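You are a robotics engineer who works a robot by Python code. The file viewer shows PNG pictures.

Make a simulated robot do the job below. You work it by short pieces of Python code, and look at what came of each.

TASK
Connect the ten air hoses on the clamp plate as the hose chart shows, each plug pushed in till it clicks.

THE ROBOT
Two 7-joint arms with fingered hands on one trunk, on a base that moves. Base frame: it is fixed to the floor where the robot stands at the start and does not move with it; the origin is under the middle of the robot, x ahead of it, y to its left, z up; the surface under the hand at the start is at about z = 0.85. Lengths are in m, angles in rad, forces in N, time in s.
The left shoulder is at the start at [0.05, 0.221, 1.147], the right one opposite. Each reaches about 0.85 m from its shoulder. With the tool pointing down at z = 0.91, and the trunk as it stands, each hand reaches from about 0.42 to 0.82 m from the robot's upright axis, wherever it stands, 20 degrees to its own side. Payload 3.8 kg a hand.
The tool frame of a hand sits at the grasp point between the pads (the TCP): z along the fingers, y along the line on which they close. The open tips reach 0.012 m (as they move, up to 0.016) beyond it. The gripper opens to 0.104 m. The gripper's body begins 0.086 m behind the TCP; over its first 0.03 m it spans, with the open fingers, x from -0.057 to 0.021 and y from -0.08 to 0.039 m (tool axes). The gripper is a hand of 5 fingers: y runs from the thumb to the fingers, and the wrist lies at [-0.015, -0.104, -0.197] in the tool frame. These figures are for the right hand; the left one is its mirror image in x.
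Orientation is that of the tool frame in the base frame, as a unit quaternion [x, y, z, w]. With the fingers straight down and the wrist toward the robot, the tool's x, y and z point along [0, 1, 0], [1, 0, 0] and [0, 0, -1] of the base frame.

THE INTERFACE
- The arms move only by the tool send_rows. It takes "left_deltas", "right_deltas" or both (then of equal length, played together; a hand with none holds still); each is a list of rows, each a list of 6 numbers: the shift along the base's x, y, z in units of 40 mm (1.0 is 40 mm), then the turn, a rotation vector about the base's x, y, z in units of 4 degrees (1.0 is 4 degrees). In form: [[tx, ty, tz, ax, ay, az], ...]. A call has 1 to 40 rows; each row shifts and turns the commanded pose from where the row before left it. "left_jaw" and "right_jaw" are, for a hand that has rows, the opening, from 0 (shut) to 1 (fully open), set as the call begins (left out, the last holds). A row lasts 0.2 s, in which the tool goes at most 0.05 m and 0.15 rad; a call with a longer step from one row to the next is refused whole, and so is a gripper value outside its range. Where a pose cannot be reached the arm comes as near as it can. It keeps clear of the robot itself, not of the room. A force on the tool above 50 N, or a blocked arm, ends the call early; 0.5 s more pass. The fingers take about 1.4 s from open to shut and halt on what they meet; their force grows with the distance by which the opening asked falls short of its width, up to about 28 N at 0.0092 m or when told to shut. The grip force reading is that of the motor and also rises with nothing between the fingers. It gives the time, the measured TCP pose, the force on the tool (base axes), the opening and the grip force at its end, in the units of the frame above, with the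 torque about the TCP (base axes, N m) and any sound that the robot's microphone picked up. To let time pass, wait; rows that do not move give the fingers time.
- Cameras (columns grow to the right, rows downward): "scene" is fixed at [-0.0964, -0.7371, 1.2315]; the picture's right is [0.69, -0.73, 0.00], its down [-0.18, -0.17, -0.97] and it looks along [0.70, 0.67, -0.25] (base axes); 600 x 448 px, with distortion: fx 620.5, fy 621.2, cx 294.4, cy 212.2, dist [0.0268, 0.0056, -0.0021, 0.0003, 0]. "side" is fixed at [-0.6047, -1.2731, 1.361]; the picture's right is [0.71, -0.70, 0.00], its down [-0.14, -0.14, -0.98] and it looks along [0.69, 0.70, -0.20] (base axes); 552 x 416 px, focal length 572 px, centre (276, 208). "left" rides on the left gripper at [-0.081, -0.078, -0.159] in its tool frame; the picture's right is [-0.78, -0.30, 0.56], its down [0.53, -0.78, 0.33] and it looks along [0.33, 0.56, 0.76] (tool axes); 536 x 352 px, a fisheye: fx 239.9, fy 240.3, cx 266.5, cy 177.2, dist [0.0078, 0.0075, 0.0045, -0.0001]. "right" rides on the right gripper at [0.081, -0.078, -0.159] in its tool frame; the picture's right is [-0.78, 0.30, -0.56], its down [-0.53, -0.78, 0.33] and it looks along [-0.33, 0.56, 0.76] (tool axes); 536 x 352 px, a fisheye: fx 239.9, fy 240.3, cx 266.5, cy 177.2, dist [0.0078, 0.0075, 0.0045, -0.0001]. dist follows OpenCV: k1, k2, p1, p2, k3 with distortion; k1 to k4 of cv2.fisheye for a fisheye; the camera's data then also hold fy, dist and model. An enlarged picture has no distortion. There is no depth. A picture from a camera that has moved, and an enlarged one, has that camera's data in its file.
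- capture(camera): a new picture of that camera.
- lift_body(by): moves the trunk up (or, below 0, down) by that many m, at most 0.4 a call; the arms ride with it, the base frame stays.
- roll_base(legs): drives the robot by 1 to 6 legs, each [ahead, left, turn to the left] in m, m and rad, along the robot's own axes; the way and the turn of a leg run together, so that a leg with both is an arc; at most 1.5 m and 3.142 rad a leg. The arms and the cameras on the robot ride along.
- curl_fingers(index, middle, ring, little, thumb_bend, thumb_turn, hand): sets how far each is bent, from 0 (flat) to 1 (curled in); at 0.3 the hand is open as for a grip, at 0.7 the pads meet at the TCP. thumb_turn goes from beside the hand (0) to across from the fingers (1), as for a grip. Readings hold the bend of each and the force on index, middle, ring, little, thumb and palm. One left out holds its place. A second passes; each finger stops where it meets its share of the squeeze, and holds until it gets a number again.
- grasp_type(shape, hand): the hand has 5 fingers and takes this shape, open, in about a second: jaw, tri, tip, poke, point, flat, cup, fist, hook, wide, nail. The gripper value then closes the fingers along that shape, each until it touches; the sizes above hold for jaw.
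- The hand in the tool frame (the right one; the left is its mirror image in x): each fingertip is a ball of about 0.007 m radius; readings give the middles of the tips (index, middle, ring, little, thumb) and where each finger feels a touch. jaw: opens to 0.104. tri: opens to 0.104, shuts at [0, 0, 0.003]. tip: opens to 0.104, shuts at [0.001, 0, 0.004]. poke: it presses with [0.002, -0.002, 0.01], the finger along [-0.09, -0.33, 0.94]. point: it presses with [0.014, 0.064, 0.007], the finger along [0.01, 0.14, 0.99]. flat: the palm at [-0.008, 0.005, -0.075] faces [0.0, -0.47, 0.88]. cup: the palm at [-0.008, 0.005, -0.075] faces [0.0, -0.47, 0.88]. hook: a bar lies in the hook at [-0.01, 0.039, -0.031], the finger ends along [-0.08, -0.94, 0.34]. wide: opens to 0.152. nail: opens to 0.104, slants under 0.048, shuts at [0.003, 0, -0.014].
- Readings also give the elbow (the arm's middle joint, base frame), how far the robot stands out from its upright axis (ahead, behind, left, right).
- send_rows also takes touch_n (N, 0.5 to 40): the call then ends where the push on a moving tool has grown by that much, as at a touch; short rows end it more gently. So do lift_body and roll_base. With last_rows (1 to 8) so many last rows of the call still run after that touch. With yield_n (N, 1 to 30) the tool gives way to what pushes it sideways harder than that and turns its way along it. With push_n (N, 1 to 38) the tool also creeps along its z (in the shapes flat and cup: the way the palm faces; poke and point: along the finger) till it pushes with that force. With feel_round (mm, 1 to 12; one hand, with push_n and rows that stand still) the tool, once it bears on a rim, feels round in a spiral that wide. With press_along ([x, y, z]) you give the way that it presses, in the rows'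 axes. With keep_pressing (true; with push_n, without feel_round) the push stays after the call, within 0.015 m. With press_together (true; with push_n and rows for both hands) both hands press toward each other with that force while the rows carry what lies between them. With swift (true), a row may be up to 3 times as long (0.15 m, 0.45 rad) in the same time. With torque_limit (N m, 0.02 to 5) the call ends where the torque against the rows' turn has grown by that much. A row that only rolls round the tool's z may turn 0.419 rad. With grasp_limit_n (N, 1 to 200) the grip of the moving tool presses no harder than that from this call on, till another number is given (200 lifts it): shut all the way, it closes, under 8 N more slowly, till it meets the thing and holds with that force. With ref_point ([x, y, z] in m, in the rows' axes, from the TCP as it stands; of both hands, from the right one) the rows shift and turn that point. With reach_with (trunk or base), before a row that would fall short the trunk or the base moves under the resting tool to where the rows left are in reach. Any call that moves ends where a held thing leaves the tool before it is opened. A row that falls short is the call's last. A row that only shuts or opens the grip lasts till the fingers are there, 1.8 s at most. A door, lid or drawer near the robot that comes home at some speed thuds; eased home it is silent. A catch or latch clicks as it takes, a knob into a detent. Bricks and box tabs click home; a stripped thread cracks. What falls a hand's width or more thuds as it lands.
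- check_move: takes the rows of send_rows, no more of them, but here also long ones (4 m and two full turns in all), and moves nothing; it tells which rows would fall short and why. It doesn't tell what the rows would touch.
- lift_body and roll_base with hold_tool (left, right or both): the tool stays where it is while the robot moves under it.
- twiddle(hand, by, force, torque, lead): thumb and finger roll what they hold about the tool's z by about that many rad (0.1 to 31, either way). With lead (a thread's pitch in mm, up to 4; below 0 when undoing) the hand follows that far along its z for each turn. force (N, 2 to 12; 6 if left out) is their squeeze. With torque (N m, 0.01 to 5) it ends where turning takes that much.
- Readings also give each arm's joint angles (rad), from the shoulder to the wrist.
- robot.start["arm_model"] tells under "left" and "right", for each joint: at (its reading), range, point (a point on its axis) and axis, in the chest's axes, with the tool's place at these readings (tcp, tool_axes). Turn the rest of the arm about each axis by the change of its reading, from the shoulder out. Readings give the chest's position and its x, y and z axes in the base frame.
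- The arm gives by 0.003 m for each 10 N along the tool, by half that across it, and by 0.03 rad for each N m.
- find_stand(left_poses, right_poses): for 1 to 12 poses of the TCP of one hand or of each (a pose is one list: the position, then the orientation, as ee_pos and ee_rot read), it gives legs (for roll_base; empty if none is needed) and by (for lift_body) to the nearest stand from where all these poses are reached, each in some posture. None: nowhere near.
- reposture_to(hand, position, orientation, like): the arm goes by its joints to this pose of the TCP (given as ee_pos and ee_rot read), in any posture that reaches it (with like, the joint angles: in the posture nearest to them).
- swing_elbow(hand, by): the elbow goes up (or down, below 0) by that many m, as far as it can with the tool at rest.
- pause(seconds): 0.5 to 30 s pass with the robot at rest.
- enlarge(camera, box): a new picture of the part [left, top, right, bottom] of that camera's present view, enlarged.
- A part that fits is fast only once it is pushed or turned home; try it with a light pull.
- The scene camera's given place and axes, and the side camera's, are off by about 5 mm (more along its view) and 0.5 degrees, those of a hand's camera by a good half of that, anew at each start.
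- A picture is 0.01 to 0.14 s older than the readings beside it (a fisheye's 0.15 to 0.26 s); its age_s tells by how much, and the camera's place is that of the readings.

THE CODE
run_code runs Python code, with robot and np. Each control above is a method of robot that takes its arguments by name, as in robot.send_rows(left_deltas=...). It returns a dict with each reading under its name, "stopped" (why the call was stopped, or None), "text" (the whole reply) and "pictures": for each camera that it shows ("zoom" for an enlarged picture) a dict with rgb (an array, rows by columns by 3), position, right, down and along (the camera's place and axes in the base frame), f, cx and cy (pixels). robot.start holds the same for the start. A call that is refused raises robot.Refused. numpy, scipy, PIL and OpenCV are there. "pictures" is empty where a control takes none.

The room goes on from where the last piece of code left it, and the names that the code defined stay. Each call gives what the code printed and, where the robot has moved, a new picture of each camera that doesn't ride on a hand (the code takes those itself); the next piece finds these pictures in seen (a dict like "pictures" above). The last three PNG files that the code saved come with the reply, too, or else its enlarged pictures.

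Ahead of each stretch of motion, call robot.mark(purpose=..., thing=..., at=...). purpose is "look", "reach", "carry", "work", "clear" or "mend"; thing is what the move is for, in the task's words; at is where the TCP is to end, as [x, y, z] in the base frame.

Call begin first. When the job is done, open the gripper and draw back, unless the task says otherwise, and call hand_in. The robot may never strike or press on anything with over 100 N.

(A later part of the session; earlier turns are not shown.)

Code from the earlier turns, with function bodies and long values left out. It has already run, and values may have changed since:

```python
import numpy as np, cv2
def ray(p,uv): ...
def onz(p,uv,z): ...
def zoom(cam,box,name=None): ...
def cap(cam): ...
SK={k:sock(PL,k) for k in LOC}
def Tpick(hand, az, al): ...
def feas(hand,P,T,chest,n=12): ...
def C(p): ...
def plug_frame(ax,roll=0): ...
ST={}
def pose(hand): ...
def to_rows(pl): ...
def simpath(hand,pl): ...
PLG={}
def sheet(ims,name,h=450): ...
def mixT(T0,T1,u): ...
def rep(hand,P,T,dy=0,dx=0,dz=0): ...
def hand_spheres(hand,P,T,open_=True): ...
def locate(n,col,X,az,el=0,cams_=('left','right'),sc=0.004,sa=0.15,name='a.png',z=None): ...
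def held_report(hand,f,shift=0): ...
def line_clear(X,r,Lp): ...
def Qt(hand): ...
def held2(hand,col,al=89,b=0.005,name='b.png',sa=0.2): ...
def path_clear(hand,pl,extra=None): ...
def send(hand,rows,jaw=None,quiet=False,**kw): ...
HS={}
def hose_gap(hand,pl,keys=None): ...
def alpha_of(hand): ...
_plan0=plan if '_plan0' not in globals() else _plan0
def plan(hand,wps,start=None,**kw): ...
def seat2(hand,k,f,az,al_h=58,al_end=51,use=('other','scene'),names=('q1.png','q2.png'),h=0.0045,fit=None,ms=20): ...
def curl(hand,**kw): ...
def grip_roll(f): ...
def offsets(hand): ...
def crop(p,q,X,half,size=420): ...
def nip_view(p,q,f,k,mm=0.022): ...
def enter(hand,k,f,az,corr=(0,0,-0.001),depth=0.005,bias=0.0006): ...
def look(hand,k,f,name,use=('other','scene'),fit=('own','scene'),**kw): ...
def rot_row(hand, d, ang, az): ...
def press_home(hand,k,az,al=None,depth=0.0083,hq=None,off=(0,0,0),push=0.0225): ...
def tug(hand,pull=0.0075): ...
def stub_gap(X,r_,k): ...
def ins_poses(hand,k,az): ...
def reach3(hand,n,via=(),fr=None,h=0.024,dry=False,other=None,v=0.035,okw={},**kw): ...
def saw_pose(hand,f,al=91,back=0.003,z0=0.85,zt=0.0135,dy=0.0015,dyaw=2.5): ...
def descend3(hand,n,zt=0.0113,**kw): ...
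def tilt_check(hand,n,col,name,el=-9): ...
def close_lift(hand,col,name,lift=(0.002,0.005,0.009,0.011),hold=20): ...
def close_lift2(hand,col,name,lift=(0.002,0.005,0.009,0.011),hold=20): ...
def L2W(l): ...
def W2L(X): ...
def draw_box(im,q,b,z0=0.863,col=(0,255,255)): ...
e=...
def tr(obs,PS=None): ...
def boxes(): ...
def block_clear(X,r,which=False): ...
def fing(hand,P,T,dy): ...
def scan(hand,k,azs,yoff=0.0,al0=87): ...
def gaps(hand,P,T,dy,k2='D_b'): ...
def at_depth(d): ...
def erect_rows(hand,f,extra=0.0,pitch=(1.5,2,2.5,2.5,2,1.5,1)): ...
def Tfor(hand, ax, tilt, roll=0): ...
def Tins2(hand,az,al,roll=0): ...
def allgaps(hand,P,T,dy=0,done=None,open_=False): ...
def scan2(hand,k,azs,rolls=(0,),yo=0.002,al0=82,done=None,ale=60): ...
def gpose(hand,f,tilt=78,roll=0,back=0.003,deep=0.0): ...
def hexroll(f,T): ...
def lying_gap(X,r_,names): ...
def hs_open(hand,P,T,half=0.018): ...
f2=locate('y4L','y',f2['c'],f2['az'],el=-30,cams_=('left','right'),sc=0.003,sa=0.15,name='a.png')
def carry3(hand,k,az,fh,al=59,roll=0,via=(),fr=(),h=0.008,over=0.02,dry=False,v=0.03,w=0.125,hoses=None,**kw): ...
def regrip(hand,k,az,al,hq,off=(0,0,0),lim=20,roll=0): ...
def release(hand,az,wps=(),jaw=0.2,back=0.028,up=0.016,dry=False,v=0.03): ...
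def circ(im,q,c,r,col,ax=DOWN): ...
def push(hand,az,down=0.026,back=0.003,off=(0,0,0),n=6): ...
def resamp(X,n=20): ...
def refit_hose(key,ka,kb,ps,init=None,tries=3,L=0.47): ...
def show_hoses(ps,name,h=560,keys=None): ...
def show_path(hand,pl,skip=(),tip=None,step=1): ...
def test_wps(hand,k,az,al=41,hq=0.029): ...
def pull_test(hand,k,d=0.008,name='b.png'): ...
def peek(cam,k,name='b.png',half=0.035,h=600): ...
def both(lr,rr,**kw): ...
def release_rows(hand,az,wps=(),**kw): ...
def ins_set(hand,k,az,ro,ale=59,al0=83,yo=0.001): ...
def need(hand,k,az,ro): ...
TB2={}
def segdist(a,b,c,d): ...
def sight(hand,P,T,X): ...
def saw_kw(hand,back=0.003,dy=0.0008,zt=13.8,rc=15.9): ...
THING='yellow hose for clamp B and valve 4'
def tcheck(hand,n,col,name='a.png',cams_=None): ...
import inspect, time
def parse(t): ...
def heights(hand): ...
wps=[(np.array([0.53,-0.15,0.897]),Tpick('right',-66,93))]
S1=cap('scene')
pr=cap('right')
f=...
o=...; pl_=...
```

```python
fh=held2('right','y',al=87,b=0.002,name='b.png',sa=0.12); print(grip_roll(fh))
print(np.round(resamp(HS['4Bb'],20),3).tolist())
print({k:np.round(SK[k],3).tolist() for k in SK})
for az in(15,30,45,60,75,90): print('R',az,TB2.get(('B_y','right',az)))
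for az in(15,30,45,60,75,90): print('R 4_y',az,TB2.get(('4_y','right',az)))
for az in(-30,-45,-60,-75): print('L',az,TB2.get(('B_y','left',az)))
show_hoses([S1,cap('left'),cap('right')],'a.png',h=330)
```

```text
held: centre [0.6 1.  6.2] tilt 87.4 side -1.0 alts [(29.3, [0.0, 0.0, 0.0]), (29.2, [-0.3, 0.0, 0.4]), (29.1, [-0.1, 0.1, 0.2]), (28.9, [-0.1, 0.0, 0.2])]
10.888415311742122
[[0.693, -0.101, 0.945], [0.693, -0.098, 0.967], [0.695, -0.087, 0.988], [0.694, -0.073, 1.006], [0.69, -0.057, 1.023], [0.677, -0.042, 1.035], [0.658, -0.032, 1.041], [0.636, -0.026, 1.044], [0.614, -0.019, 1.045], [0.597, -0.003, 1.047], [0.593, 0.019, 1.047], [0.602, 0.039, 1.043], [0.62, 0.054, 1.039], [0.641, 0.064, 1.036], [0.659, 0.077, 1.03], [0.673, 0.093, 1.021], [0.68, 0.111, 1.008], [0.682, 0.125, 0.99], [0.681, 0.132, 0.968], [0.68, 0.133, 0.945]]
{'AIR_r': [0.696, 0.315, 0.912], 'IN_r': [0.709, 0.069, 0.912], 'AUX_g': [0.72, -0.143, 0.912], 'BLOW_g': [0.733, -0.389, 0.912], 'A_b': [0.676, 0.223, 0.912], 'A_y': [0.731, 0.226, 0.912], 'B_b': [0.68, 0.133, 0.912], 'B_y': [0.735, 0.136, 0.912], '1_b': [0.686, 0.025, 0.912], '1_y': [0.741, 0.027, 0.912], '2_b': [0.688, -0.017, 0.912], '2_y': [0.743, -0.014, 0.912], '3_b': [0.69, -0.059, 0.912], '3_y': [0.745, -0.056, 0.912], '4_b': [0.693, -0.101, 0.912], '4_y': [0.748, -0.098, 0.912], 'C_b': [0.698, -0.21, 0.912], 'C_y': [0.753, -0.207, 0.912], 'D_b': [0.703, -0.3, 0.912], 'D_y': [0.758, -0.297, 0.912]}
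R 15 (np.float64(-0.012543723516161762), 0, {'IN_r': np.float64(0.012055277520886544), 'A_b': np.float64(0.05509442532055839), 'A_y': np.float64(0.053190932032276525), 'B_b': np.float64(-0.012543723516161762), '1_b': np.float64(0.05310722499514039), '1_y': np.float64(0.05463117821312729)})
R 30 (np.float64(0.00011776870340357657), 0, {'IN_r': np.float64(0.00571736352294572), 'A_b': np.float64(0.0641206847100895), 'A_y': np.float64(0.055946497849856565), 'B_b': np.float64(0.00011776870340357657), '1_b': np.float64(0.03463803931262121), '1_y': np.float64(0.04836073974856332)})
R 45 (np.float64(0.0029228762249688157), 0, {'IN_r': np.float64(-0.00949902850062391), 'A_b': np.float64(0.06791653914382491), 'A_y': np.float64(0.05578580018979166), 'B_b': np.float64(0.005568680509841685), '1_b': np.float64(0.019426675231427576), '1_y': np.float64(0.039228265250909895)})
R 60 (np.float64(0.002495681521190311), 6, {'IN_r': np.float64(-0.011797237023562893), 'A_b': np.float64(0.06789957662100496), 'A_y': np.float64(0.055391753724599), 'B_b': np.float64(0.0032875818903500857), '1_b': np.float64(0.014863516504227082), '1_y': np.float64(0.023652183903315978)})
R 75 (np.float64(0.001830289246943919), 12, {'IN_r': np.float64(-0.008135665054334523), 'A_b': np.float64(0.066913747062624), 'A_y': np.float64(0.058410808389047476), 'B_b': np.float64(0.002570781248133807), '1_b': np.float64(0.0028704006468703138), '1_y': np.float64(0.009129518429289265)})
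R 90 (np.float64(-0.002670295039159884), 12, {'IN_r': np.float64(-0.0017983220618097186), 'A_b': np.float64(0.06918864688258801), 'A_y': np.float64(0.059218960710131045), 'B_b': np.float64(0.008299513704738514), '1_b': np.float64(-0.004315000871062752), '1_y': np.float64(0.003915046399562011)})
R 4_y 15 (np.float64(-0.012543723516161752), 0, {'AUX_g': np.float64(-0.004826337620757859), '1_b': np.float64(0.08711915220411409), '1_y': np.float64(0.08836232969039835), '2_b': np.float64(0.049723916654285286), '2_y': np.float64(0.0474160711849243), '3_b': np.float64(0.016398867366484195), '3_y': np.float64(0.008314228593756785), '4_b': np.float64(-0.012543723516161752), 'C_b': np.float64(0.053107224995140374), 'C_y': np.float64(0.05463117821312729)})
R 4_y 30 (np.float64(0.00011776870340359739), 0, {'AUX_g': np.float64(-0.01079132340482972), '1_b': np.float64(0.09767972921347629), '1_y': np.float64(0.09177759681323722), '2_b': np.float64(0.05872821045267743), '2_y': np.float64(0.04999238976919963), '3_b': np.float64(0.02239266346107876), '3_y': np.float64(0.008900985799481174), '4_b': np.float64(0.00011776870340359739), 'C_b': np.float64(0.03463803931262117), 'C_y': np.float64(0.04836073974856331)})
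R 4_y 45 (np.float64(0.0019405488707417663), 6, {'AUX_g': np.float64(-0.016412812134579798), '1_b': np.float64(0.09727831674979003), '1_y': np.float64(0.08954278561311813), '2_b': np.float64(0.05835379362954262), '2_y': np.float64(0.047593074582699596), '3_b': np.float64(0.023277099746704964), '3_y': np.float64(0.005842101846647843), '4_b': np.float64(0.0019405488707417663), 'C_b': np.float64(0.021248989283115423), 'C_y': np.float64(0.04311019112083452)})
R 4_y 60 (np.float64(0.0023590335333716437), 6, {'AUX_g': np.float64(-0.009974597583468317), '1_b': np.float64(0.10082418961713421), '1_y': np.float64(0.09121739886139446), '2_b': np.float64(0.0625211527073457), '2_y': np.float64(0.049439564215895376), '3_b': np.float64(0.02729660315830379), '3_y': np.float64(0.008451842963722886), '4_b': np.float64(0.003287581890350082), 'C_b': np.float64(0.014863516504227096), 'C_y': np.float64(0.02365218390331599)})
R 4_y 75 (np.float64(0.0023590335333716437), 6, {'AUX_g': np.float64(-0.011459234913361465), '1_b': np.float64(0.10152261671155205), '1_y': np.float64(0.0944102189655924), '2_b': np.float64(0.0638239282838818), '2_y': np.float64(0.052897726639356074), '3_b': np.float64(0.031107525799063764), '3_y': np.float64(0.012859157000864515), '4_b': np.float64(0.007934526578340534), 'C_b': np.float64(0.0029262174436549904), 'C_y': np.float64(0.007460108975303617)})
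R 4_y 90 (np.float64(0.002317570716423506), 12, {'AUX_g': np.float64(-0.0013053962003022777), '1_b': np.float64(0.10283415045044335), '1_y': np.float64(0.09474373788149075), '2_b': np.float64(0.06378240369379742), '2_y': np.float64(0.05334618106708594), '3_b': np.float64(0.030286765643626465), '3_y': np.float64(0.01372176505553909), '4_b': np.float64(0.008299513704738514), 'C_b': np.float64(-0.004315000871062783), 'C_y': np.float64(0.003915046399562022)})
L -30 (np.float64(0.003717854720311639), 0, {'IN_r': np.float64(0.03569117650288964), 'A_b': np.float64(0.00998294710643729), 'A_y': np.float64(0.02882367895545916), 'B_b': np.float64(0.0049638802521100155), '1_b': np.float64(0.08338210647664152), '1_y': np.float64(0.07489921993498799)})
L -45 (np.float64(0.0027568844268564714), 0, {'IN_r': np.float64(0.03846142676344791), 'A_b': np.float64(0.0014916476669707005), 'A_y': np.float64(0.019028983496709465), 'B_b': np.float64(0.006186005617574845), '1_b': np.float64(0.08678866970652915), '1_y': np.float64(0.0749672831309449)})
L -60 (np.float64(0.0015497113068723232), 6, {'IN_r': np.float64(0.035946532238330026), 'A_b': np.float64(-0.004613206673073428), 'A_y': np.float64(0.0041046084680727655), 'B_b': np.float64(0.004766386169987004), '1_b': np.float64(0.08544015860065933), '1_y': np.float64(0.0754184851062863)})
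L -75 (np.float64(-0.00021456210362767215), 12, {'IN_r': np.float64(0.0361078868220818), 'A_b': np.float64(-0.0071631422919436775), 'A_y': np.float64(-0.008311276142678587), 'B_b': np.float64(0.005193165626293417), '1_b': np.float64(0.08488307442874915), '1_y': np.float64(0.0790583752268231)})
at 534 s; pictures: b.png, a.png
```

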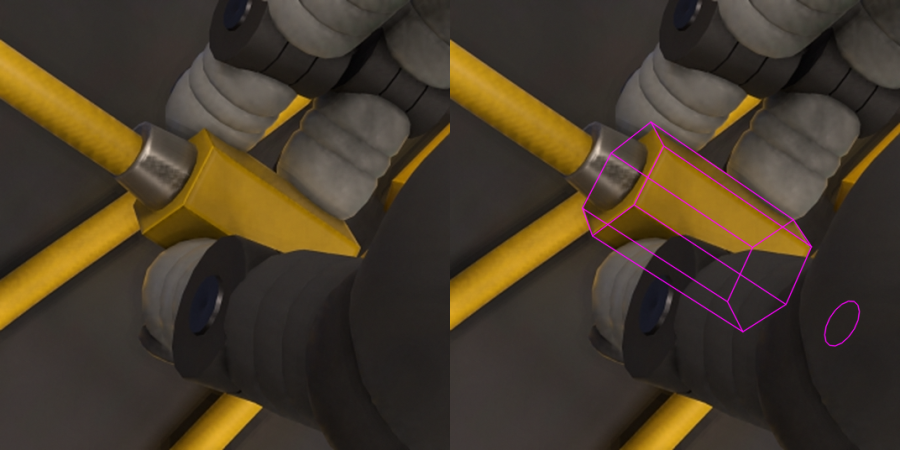

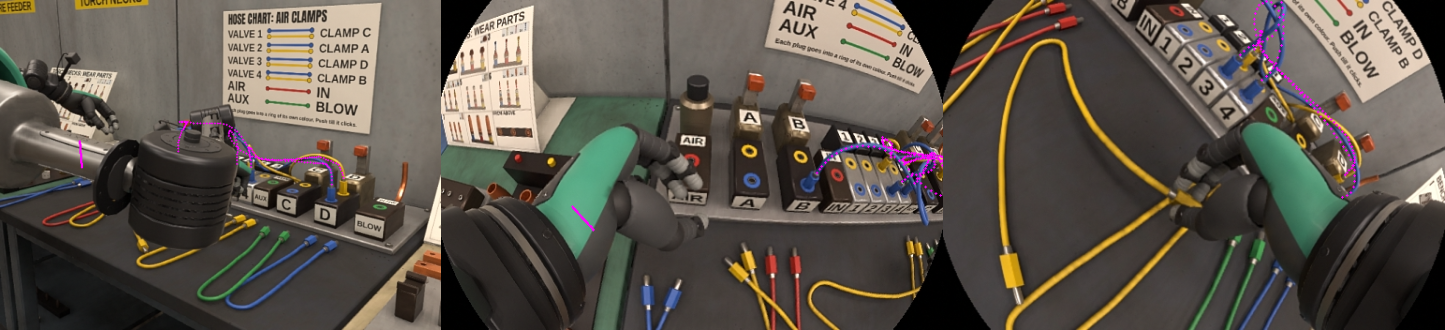

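```python
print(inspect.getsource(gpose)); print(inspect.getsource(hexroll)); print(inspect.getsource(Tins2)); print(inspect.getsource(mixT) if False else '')
for X in [(0.54,0.08,1.31),(0.56,0.10,1.33),(0.52,0.05,1.30)]:
    for az,al in[(30,40),(45,45),(60,59),(75,59),(45,59)]:
        print(X,az,al,rep('right',X,Tins2('right',az,al,0)))
for X in [(0.55,0.16,0.96),(0.58,0.18,0.97),(0.52,0.12,0.96)]:
    for az,al in[(-30,78),(-45,78),(-60,78),(-75,78),(-90,78)]:
        print('L',X,az,al,rep('left',X,Tins2('left',az,al,0)))
```

```text
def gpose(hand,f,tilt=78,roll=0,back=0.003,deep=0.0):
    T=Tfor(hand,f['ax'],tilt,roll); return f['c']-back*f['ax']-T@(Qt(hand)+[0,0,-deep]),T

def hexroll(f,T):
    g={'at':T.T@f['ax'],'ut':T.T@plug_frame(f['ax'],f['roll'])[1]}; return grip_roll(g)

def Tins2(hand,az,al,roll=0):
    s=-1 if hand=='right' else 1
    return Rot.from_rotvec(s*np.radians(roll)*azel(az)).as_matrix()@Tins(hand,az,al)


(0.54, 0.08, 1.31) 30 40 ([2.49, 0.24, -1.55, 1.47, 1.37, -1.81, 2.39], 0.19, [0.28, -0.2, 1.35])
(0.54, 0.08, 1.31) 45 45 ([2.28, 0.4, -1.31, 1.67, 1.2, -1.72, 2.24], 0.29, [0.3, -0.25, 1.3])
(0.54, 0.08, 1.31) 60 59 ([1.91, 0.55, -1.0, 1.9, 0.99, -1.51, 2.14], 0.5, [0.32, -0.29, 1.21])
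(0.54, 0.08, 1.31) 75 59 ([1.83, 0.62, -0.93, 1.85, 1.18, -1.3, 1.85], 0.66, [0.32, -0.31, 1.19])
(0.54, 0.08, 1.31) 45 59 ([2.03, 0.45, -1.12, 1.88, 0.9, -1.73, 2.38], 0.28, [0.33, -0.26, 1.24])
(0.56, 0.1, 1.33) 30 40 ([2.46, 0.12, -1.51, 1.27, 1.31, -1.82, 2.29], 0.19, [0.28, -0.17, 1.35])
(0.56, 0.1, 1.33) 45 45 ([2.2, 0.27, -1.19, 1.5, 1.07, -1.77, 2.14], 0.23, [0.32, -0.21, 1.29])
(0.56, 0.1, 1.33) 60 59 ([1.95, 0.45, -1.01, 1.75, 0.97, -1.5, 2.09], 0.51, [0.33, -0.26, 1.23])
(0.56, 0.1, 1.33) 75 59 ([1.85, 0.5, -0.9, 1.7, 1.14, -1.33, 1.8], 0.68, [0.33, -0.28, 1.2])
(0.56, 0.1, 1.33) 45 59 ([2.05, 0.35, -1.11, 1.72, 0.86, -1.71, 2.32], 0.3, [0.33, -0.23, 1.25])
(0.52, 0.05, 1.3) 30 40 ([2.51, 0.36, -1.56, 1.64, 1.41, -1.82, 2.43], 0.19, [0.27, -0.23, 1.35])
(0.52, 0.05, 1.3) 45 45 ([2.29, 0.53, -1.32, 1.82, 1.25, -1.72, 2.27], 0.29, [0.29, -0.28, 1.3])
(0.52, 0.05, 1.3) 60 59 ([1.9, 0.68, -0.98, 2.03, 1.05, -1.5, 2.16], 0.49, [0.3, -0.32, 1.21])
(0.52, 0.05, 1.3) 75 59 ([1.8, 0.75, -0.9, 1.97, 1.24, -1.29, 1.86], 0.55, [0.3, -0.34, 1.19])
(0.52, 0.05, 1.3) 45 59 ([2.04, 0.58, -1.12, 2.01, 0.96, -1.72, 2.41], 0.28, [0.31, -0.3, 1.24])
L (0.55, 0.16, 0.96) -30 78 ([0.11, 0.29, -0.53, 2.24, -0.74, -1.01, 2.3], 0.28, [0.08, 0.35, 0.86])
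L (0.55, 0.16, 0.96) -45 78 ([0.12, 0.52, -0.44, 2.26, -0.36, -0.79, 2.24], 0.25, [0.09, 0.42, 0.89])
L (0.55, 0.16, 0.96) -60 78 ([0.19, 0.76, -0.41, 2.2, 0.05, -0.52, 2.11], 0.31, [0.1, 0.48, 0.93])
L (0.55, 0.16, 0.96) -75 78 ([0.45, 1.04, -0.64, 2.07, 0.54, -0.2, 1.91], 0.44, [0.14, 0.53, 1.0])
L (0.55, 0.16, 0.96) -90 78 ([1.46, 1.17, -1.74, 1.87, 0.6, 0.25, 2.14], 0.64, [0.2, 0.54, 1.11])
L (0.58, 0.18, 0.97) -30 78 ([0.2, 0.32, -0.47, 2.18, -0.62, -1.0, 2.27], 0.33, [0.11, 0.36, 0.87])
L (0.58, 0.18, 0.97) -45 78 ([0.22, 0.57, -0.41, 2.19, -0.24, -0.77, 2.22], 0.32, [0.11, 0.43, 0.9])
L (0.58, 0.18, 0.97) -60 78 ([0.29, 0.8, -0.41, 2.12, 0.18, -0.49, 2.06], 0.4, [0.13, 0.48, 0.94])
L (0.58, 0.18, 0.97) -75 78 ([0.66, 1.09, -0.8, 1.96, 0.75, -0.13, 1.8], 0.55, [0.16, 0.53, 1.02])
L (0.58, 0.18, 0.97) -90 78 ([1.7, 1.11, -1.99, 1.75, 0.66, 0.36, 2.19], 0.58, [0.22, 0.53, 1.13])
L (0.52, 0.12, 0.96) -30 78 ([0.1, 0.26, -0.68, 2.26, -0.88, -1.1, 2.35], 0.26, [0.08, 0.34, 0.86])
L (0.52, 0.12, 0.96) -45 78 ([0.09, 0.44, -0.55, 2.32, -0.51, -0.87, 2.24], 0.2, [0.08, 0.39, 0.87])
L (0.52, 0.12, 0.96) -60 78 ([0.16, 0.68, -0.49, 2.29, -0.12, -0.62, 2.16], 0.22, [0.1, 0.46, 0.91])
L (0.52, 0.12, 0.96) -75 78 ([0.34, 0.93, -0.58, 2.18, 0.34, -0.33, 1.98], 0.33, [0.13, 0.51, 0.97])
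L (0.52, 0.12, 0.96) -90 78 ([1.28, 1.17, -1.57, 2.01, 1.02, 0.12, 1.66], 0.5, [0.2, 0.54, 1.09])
at 534 s; pictures: none, as the robot has not moved
```

```python
P,T=pose('right'); Tt=Tins2('right',60,55,0)
wps=[(np.array([0.505,-0.08,1.06]),mixT(T,Tt,0.6)),(np.array([0.495,-0.01,1.24]),Tt,0.025),(np.array([0.525,0.07,1.37]),Tt,0.016)]
pl_=plan('right',wps,v=0.035,w=0.11,blend=0.08); rows=to_rows(pl_); o=simpath('right',pl_); print(len(rows),np.round(o[-1][0],2),max(x[1] for x in o))
cm=robot.check_move(right_deltas=rows)['text']; print(cm[:200])
if 'every row' in cm:
    robot.mark(purpose='carry',thing=THING,at=[0.525,0.07,1.37])
    r=send('right',rows,jaw=0,grasp_limit_n=22); print(offsets('right'))
    S1=cap('scene'); D1=cap('side'); pr=cap('right'); pl=cap('left')
    sheet([pl,pr],'a.png',450)
```

```text
27 [ 2.    0.44 -0.87  1.73  1.05 -1.69  1.98] 4.515680991382731e-05
every row is in reach
right fingertips at the last pose, as now bent (base frame): [[0.542, 0.073, 1.376], [0.537, 0.062, 1.361], [0.488, 0.014, 1.387], [0.481, 0.006, 1.382], [0.518, 0.08, 1.37]]
t=540.6 ee_pos=[0.5266, 0.0717, 1.37] wrist_force=[0.0, -1.3, -0.6] finger forces=[10.3, 6.8, 0.1, 0.1, 16.8, 0.1] tips [[8.7, 13.6, 4.9], [-8.9, 15.3, 4.7], [1.2, -9.7, 3.5]] 
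[-1.3, -1.6, 1.9]
at 541 s; pictures: scene, side, a.png
```

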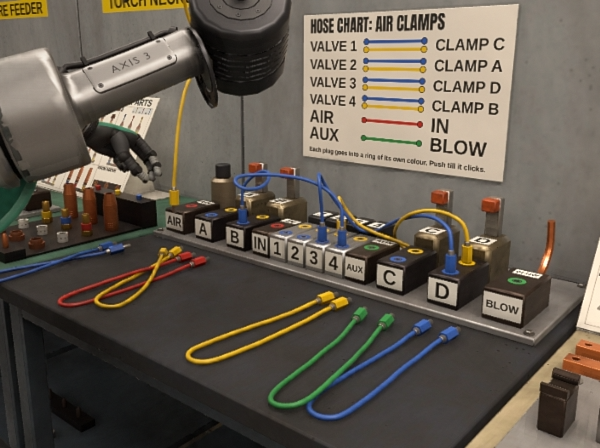

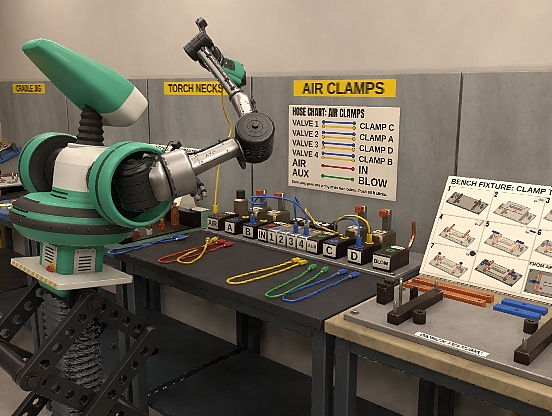

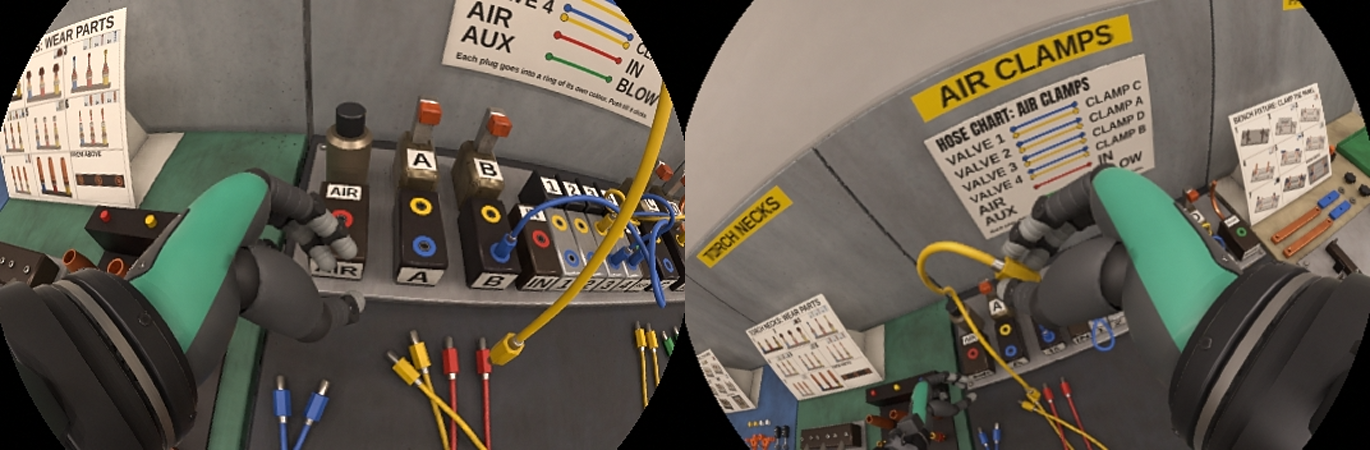

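```python
def tri2(rs):
    A=np.zeros((3,3)); b=np.zeros(3)
    for o,d in rs:
        d=d/np.linalg.norm(d); M=np.eye(3)-np.outer(d,d); A+=M; b+=M@o
    X=np.linalg.solve(A,b); return X,[float(np.linalg.norm(np.cross(X-o,d/np.linalg.norm(d)))) for o,d in rs]
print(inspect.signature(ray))
S1=cap('scene'); D1=cap('side'); pl=cap('left')
cs,cl=C(S1),C(pl)
X,e=tri2([(cs['position'],ray(cs,[174,197])),(cl['position'],ray(cl,[508*352/450,349*352/450]))]); print(X,e)
f=locate('y1b','y',X,0,el=-88,cams_=('left','scene','side'),sc=0.008,sa=0.2,name='a.png')
f2=locate('y1b','y',f['c'],np.degrees(np.arctan2(f['ax'][1],f['ax'][0])),el=np.degrees(np.arcsin(f['ax'][2])),cams_=('left','scene'),sc=0.002,sa=0.1,name='a.png'); print(f2['ax'])
```

```text
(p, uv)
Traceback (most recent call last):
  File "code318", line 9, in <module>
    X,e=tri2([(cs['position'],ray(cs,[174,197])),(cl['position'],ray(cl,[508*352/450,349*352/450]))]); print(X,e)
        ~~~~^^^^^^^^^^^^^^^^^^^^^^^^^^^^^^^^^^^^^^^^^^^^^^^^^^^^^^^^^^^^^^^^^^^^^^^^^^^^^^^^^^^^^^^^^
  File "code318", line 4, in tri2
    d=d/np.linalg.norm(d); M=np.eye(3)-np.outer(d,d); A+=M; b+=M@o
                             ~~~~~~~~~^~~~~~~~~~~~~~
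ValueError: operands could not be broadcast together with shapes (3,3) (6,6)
at 541 s; pictures: none, as the robot has not moved
```

```python
print(ray(cs,[174,197]))
X,e=tri2([ray(cs,[174,197]),ray(cl,[508*352/450,349*352/450])]); print(X,e)
f=locate('y1b','y',X,0,el=-88,cams_=('left','scene','side'),sc=0.008,sa=0.2,name='a.png')
f2=locate('y1b','y',f['c'],np.degrees(np.arctan2(f['ax'][1],f['ax'][0])),el=np.degrees(np.arcsin(f['ax'][2])),cams_=('left','scene'),sc=0.002,sa=0.1,name='b.png'); print(f2['ax'])
```

```text
(array([-0.0952674 , -0.72929778,  1.22593214]), array([ 0.56869204,  0.79271486, -0.21952793]))
[0.55315096 0.17500163 0.97539462] [0.00030172969354485407, 0.00030172969354508994]
y1b [0.5537 0.1765 0.9751] az -141.5 el -85.4 roll 13 cost -102.9 
[(102.9, [0.0, 0.0, 0.0]), (102.7, [-0.1, 0.0, 0.0]), (102.6, [-0.1, 0.0, 0.0]), (99.6, [-0.2, -0.2, -0.0])]
y1b [0.5537 0.1766 0.9752] az -141.7 el -85.2 roll 13 cost -73.2 
[(73.2, [0.0, 0.0, 0.0]), (72.5, [0.0, 0.0, 0.0]), (72.2, [0.0, 0.0, 0.0]), (72.1, [0.0, 0.0, 0.0])]
[-0.06542438 -0.05176084 -0.99651416]
at 541 s; pictures: a.png, b.png
```

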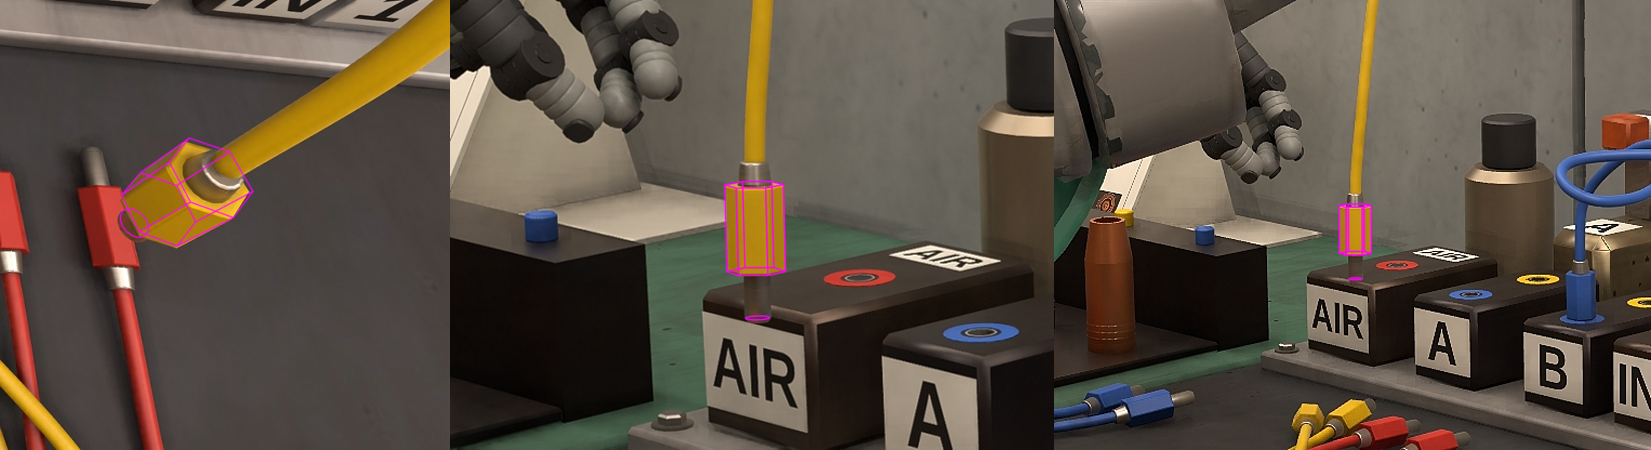

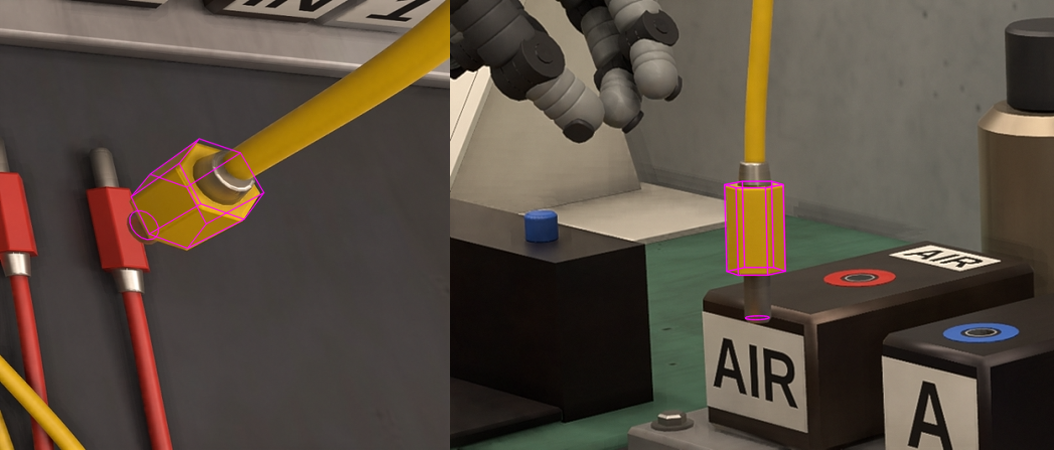

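```python
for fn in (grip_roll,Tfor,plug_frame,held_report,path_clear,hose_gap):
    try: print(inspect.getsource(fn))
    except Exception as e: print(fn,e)
f=PLG['y1b']
for roll in range(-180,180,15):
    Pg,Tg=gpose('left',f,78,roll); z=Tg[:,2]; azh=np.degrees(np.arctan2(z[1],z[0]))
    if -110<azh<-20: print(roll,'az %.0f'%azh,'hexroll %.0f'%hexroll(f,Tg),rep('left',Pg,Tg))
print(pose('left'),ST['left_fingertips'])
```

```text
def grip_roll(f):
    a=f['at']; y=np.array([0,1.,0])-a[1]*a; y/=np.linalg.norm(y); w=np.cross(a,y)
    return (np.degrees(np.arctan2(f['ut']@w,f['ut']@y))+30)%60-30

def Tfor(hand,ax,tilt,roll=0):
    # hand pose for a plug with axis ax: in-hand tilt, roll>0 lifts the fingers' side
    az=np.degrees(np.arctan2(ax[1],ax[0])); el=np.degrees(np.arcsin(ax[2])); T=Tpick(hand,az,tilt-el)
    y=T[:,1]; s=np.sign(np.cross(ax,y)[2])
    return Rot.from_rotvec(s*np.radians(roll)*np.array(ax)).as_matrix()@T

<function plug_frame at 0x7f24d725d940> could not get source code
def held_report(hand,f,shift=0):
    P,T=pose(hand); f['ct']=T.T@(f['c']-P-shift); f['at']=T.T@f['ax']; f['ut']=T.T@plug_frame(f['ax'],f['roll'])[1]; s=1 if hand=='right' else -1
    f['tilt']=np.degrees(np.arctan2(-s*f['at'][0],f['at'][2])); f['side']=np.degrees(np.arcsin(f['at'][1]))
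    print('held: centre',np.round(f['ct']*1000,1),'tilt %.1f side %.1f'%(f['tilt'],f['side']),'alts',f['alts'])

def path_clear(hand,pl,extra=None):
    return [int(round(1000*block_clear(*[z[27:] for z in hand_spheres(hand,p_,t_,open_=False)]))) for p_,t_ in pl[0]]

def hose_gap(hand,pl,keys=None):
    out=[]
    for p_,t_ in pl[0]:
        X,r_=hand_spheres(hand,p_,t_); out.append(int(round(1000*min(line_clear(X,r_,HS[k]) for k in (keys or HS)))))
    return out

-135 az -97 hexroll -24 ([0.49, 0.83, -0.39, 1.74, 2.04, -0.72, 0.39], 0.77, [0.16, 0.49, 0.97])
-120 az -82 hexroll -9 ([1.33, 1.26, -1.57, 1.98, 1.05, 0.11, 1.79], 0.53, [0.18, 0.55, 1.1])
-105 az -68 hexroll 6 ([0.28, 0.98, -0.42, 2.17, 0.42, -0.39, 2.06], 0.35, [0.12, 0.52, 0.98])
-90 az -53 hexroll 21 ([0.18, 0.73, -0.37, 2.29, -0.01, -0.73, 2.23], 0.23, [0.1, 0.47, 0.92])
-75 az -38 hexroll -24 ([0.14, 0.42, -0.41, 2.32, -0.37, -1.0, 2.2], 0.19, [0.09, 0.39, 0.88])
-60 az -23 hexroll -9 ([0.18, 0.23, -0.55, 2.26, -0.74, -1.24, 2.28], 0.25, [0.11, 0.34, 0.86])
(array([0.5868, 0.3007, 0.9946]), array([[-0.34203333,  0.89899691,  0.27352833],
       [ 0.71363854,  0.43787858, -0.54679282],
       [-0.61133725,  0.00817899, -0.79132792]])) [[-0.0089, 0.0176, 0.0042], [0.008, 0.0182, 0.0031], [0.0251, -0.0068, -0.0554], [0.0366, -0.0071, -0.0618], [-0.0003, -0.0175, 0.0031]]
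at 541 s; pictures: none, as the robot has not moved
```

```python
Pg,Tg=gpose('left',f,78,-81); print(hexroll(f,Tg),np.degrees(np.arctan2(Tg[1,2],Tg[0,2])))
P,T=pose('left'); pre=Pg-0.04*Tg[:,2]
wps=[(Pg-0.075*Tg[:,2]+[0.012,0.015,0.003],mixT(T,Tg,0.8)),(pre,Tg,0.015)]
pl_=plan('left',wps,v=0.03,w=0.12); rows=to_rows(pl_); o=simpath('left',pl_); print(len(rows),np.round(o[-1][0],2),o[-1][-1][3],max(x[1] for x in o))
for p_,t_ in pl_[0]:
    Xs,rs=hand_spheres('left',p_,t_); print(np.round(p_,3),int(1000*block_clear(Xs,rs)),int(1000*line_clear(Xs,rs,np.array([f['c']+[0,0,z] for z in np.linspace(-0.03,0.2,30)]))),int(1000*line_clear(Xs,rs,HS['nozzle'])),int(1000*(Xs[:,2]-rs).min()))
cm=robot.check_move(left_deltas=rows+to_rows(_plan0('left',[(Pg,Tg)],start=(pre,Tg))))['text']; print(cm[:300])
```

```text
-29.657484050767454 -43.687719527077505
11 [ 0.76  1.23 -1.08  2.44 -0.27 -1.04  3.  ] [0.15023764 0.54998425 1.05742367] 7.722063214826189e-05
[0.583 0.298 0.995] 83 100 90 979
[0.574 0.291 0.995] 89 92 93 979
[0.561 0.282 0.996] 99 82 100 979
[0.548 0.272 0.997] 109 74 112 975
[0.535 0.263 0.997] 119 68 126 970
[0.523 0.253 0.998] 116 65 142 966
[0.515 0.243 0.997] 111 62 156 961
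[0.515 0.231 0.995] 106 53 165 956
[0.519 0.219 0.991] 100 43 173 950
[0.522 0.21  0.989] 96 36 180 946
[0.523 0.206 0.988] 95 33 182 945
every row is in reach
left fingertips at the last pose, as now bent (base frame): [[0.568, 0.189, 0.986], [0.563, 0.191, 0.969], [0.502, 0.213, 0.968], [0.494, 0.218, 0.958], [0.541, 0.164, 0.98]]
at 541 s; pictures: scene, side
```

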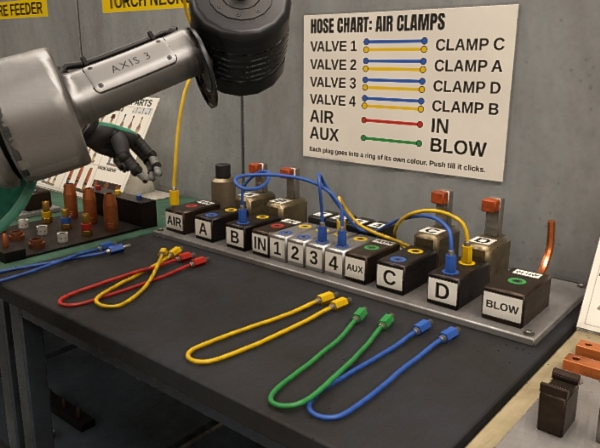

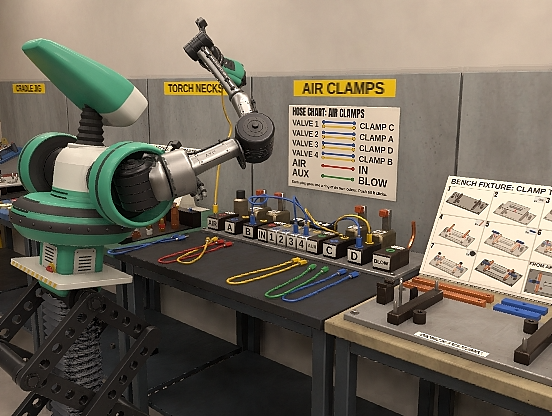

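```python
robot.mark(purpose='reach',thing=THING,at=list(map(float,Pg)))
r=send('left',rows,jaw=0.23,grasp_limit_n=200); print(r['left_joint angles'],r['left_elbow'])
S1=cap('scene'); D1=cap('side'); _=cap('right')
def relocate(n,col,cams_,name='a.png',sc=0.002,sa=0.08):
    f=PLG[n]; return locate(n,col,f['c'],np.degrees(np.arctan2(f['ax'][1],f['ax'][0])),el=np.degrees(np.arcsin(f['ax'][2])),cams_=cams_,sc=sc,sa=sa,name=name)
f=relocate('y1b','y',('left','scene')); P,T=pose('left'); print('in tool',np.round(T.T@(f['c']-P)*1000,1),hexroll(f,T))
```

```text
t=543.4 ee_pos=[0.5222, 0.2062, 0.9885] wrist_force=[-0.5, 0.2, -0.1] finger forces=[0.1, 0.0, 0.1, 0.0, 0.1, 0.0] tips [[-8.9, 19.7, 3.9], [8.6, 19.4, 3.0], [-0.1, -20.5, 2.1]] 
[0.791, 1.241, -1.103, 2.447, -0.26, -1.051, 3.012] [0.1533, 0.5528, 1.0618]
y1b [0.5522 0.1783 0.9746] az -147.9 el -84.5 roll 15 cost -73.0 
[(73.0, [0.0, 0.0, 0.0]), (73.0, [0.2, 0.3, -0.2]), (72.3, [0.1, 0.4, -0.2]), (71.9, [0.0, 0.1, -0.0])]
in tool [ 4.6  0.9 43. ] -26.92701680540848
at 543 s; pictures: scene, side, a.png
```

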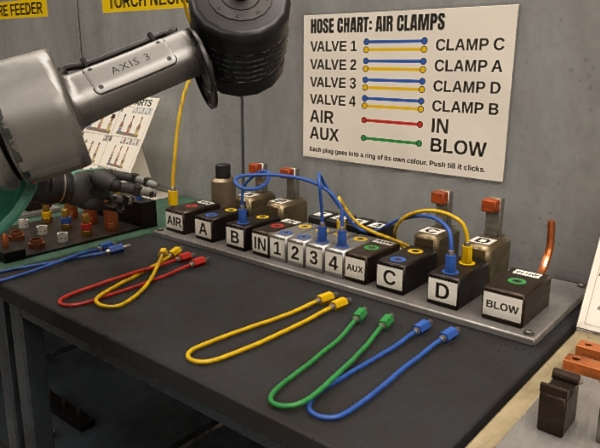

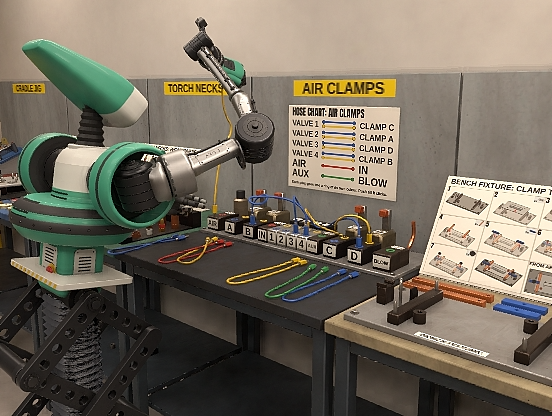

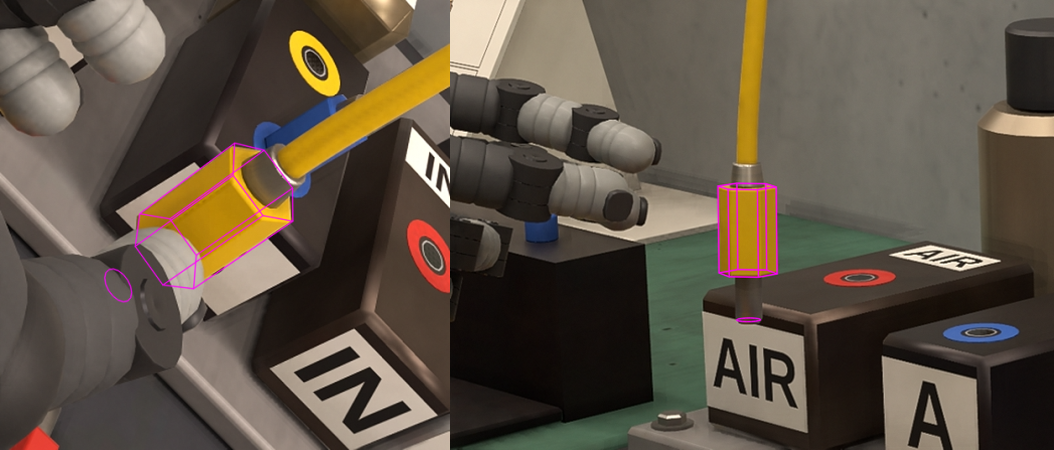

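```python
Pg,Tg=gpose('left',f,78,-81+6.4+0); 
# keep the present hand orientation, only shift
P,T=pose('left'); Tg=T; Pg=f['c']-0.0025*f['ax']-T@(Qt('left')+[0,0,-0.0003])
r=send('left',to_rows(plan('left',[(Pg,Tg)],v=0.012)))
S1=cap('scene'); _=cap('right')
f=relocate('y1b','y',('left','scene')); P,T=pose('left'); print('in tool',np.round(T.T@(f['c']-P)*1000,1),hexroll(f,T),np.degrees(np.arccos(f['ax']@T[:,2])))
```

```text
t=545.0 ee_pos=[0.5503, 0.1822, 0.9781] wrist_force=[0.5, 0.1, -0.1] finger forces=[0.0, 0.0, 0.0, 0.1, 0.0, 0.0] tips [[-8.9, 19.7, 3.9], [8.6, 19.4, 3.0], [-0.1, -20.5, 2.1]] 
y1b [0.552  0.1782 0.9747] az -147.6 el -86.2 roll 12 cost -82.9 
[(82.9, [0.0, 0.0, 0.0]), (82.4, [0.0, -0.0, -0.0]), (82.3, [-0.0, -0.0, 0.0]), (82.2, [-0.0, 0.0, -0.0])]
in tool [ 2.6 -1.5  4.6] 29.3042804617369 78.28492177807803
at 545 s; pictures: scene, side, a.png
```

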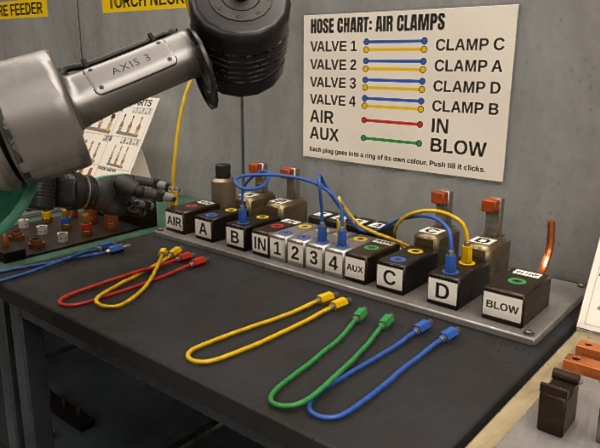

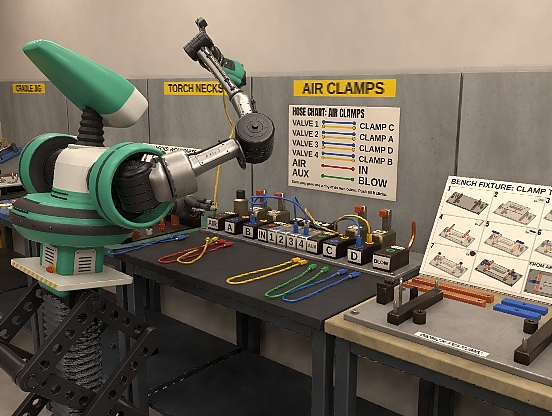

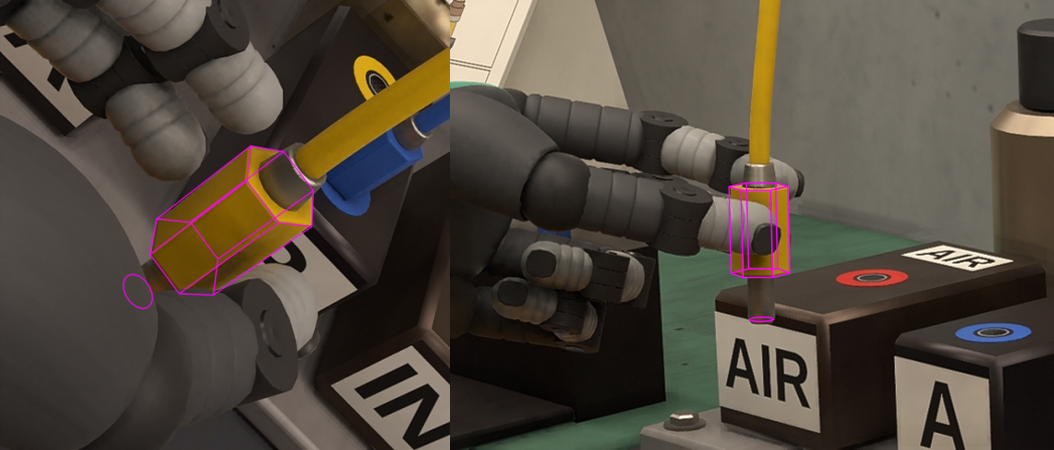

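```python
d=T@np.array([0.0012,-0.0005,0.0004])
r=send('left',[[*map(float,d/0.04),0,0,0],[0]*6,[0]*6,[0]*6],jaw=0,grasp_limit_n=18); print(offsets('left'))
S1=cap('scene'); _=cap('right')
fl=held2('left','y',al=78,b=0.0015,name='a.png',sa=0.1); print(grip_roll(fl))
fh=held2('right','y',al=87,b=0.001,name='b.png',sa=0.12); print(grip_roll(fh),offsets('right'))
```

```text
t=546.3 ee_pos=[0.5513, 0.1804, 0.9771] wrist_force=[0.5, -0.4, 0.1] finger forces=[9.3, 7.6, 0.0, 0.0, 16.9, 0.0] tips [[-8.2, 11.0, 4.1], [7.8, 12.2, 3.3], [0.3, -13.5, 1.5]] 
[-0.2, -1.6, 0.9]
held: centre [2.6 0.6 3.1] tilt 78.6 side 3.7 alts [(32.6, [0.0, 0.0, 0.0]), (32.4, [0.1, -0.0, -0.0]), (32.1, [-0.0, 0.0, 0.0]), (31.7, [-0.1, 0.0, -0.0])]
-25.461094857603268
held: centre [-1.9  4.1  2.9] tilt 97.7 side 2.2 alts [(31.0, [0.0, 0.0, 0.0]), (31.0, [-0.0, -0.1, 0.1]), (30.9, [-0.1, 0.0, 0.0]), (28.5, [0.3, -0.0, -0.3])]
16.383050757560582 [-1.0, -2.0, 0.9]
at 550 s; pictures: scene, side, a.png, b.png
```

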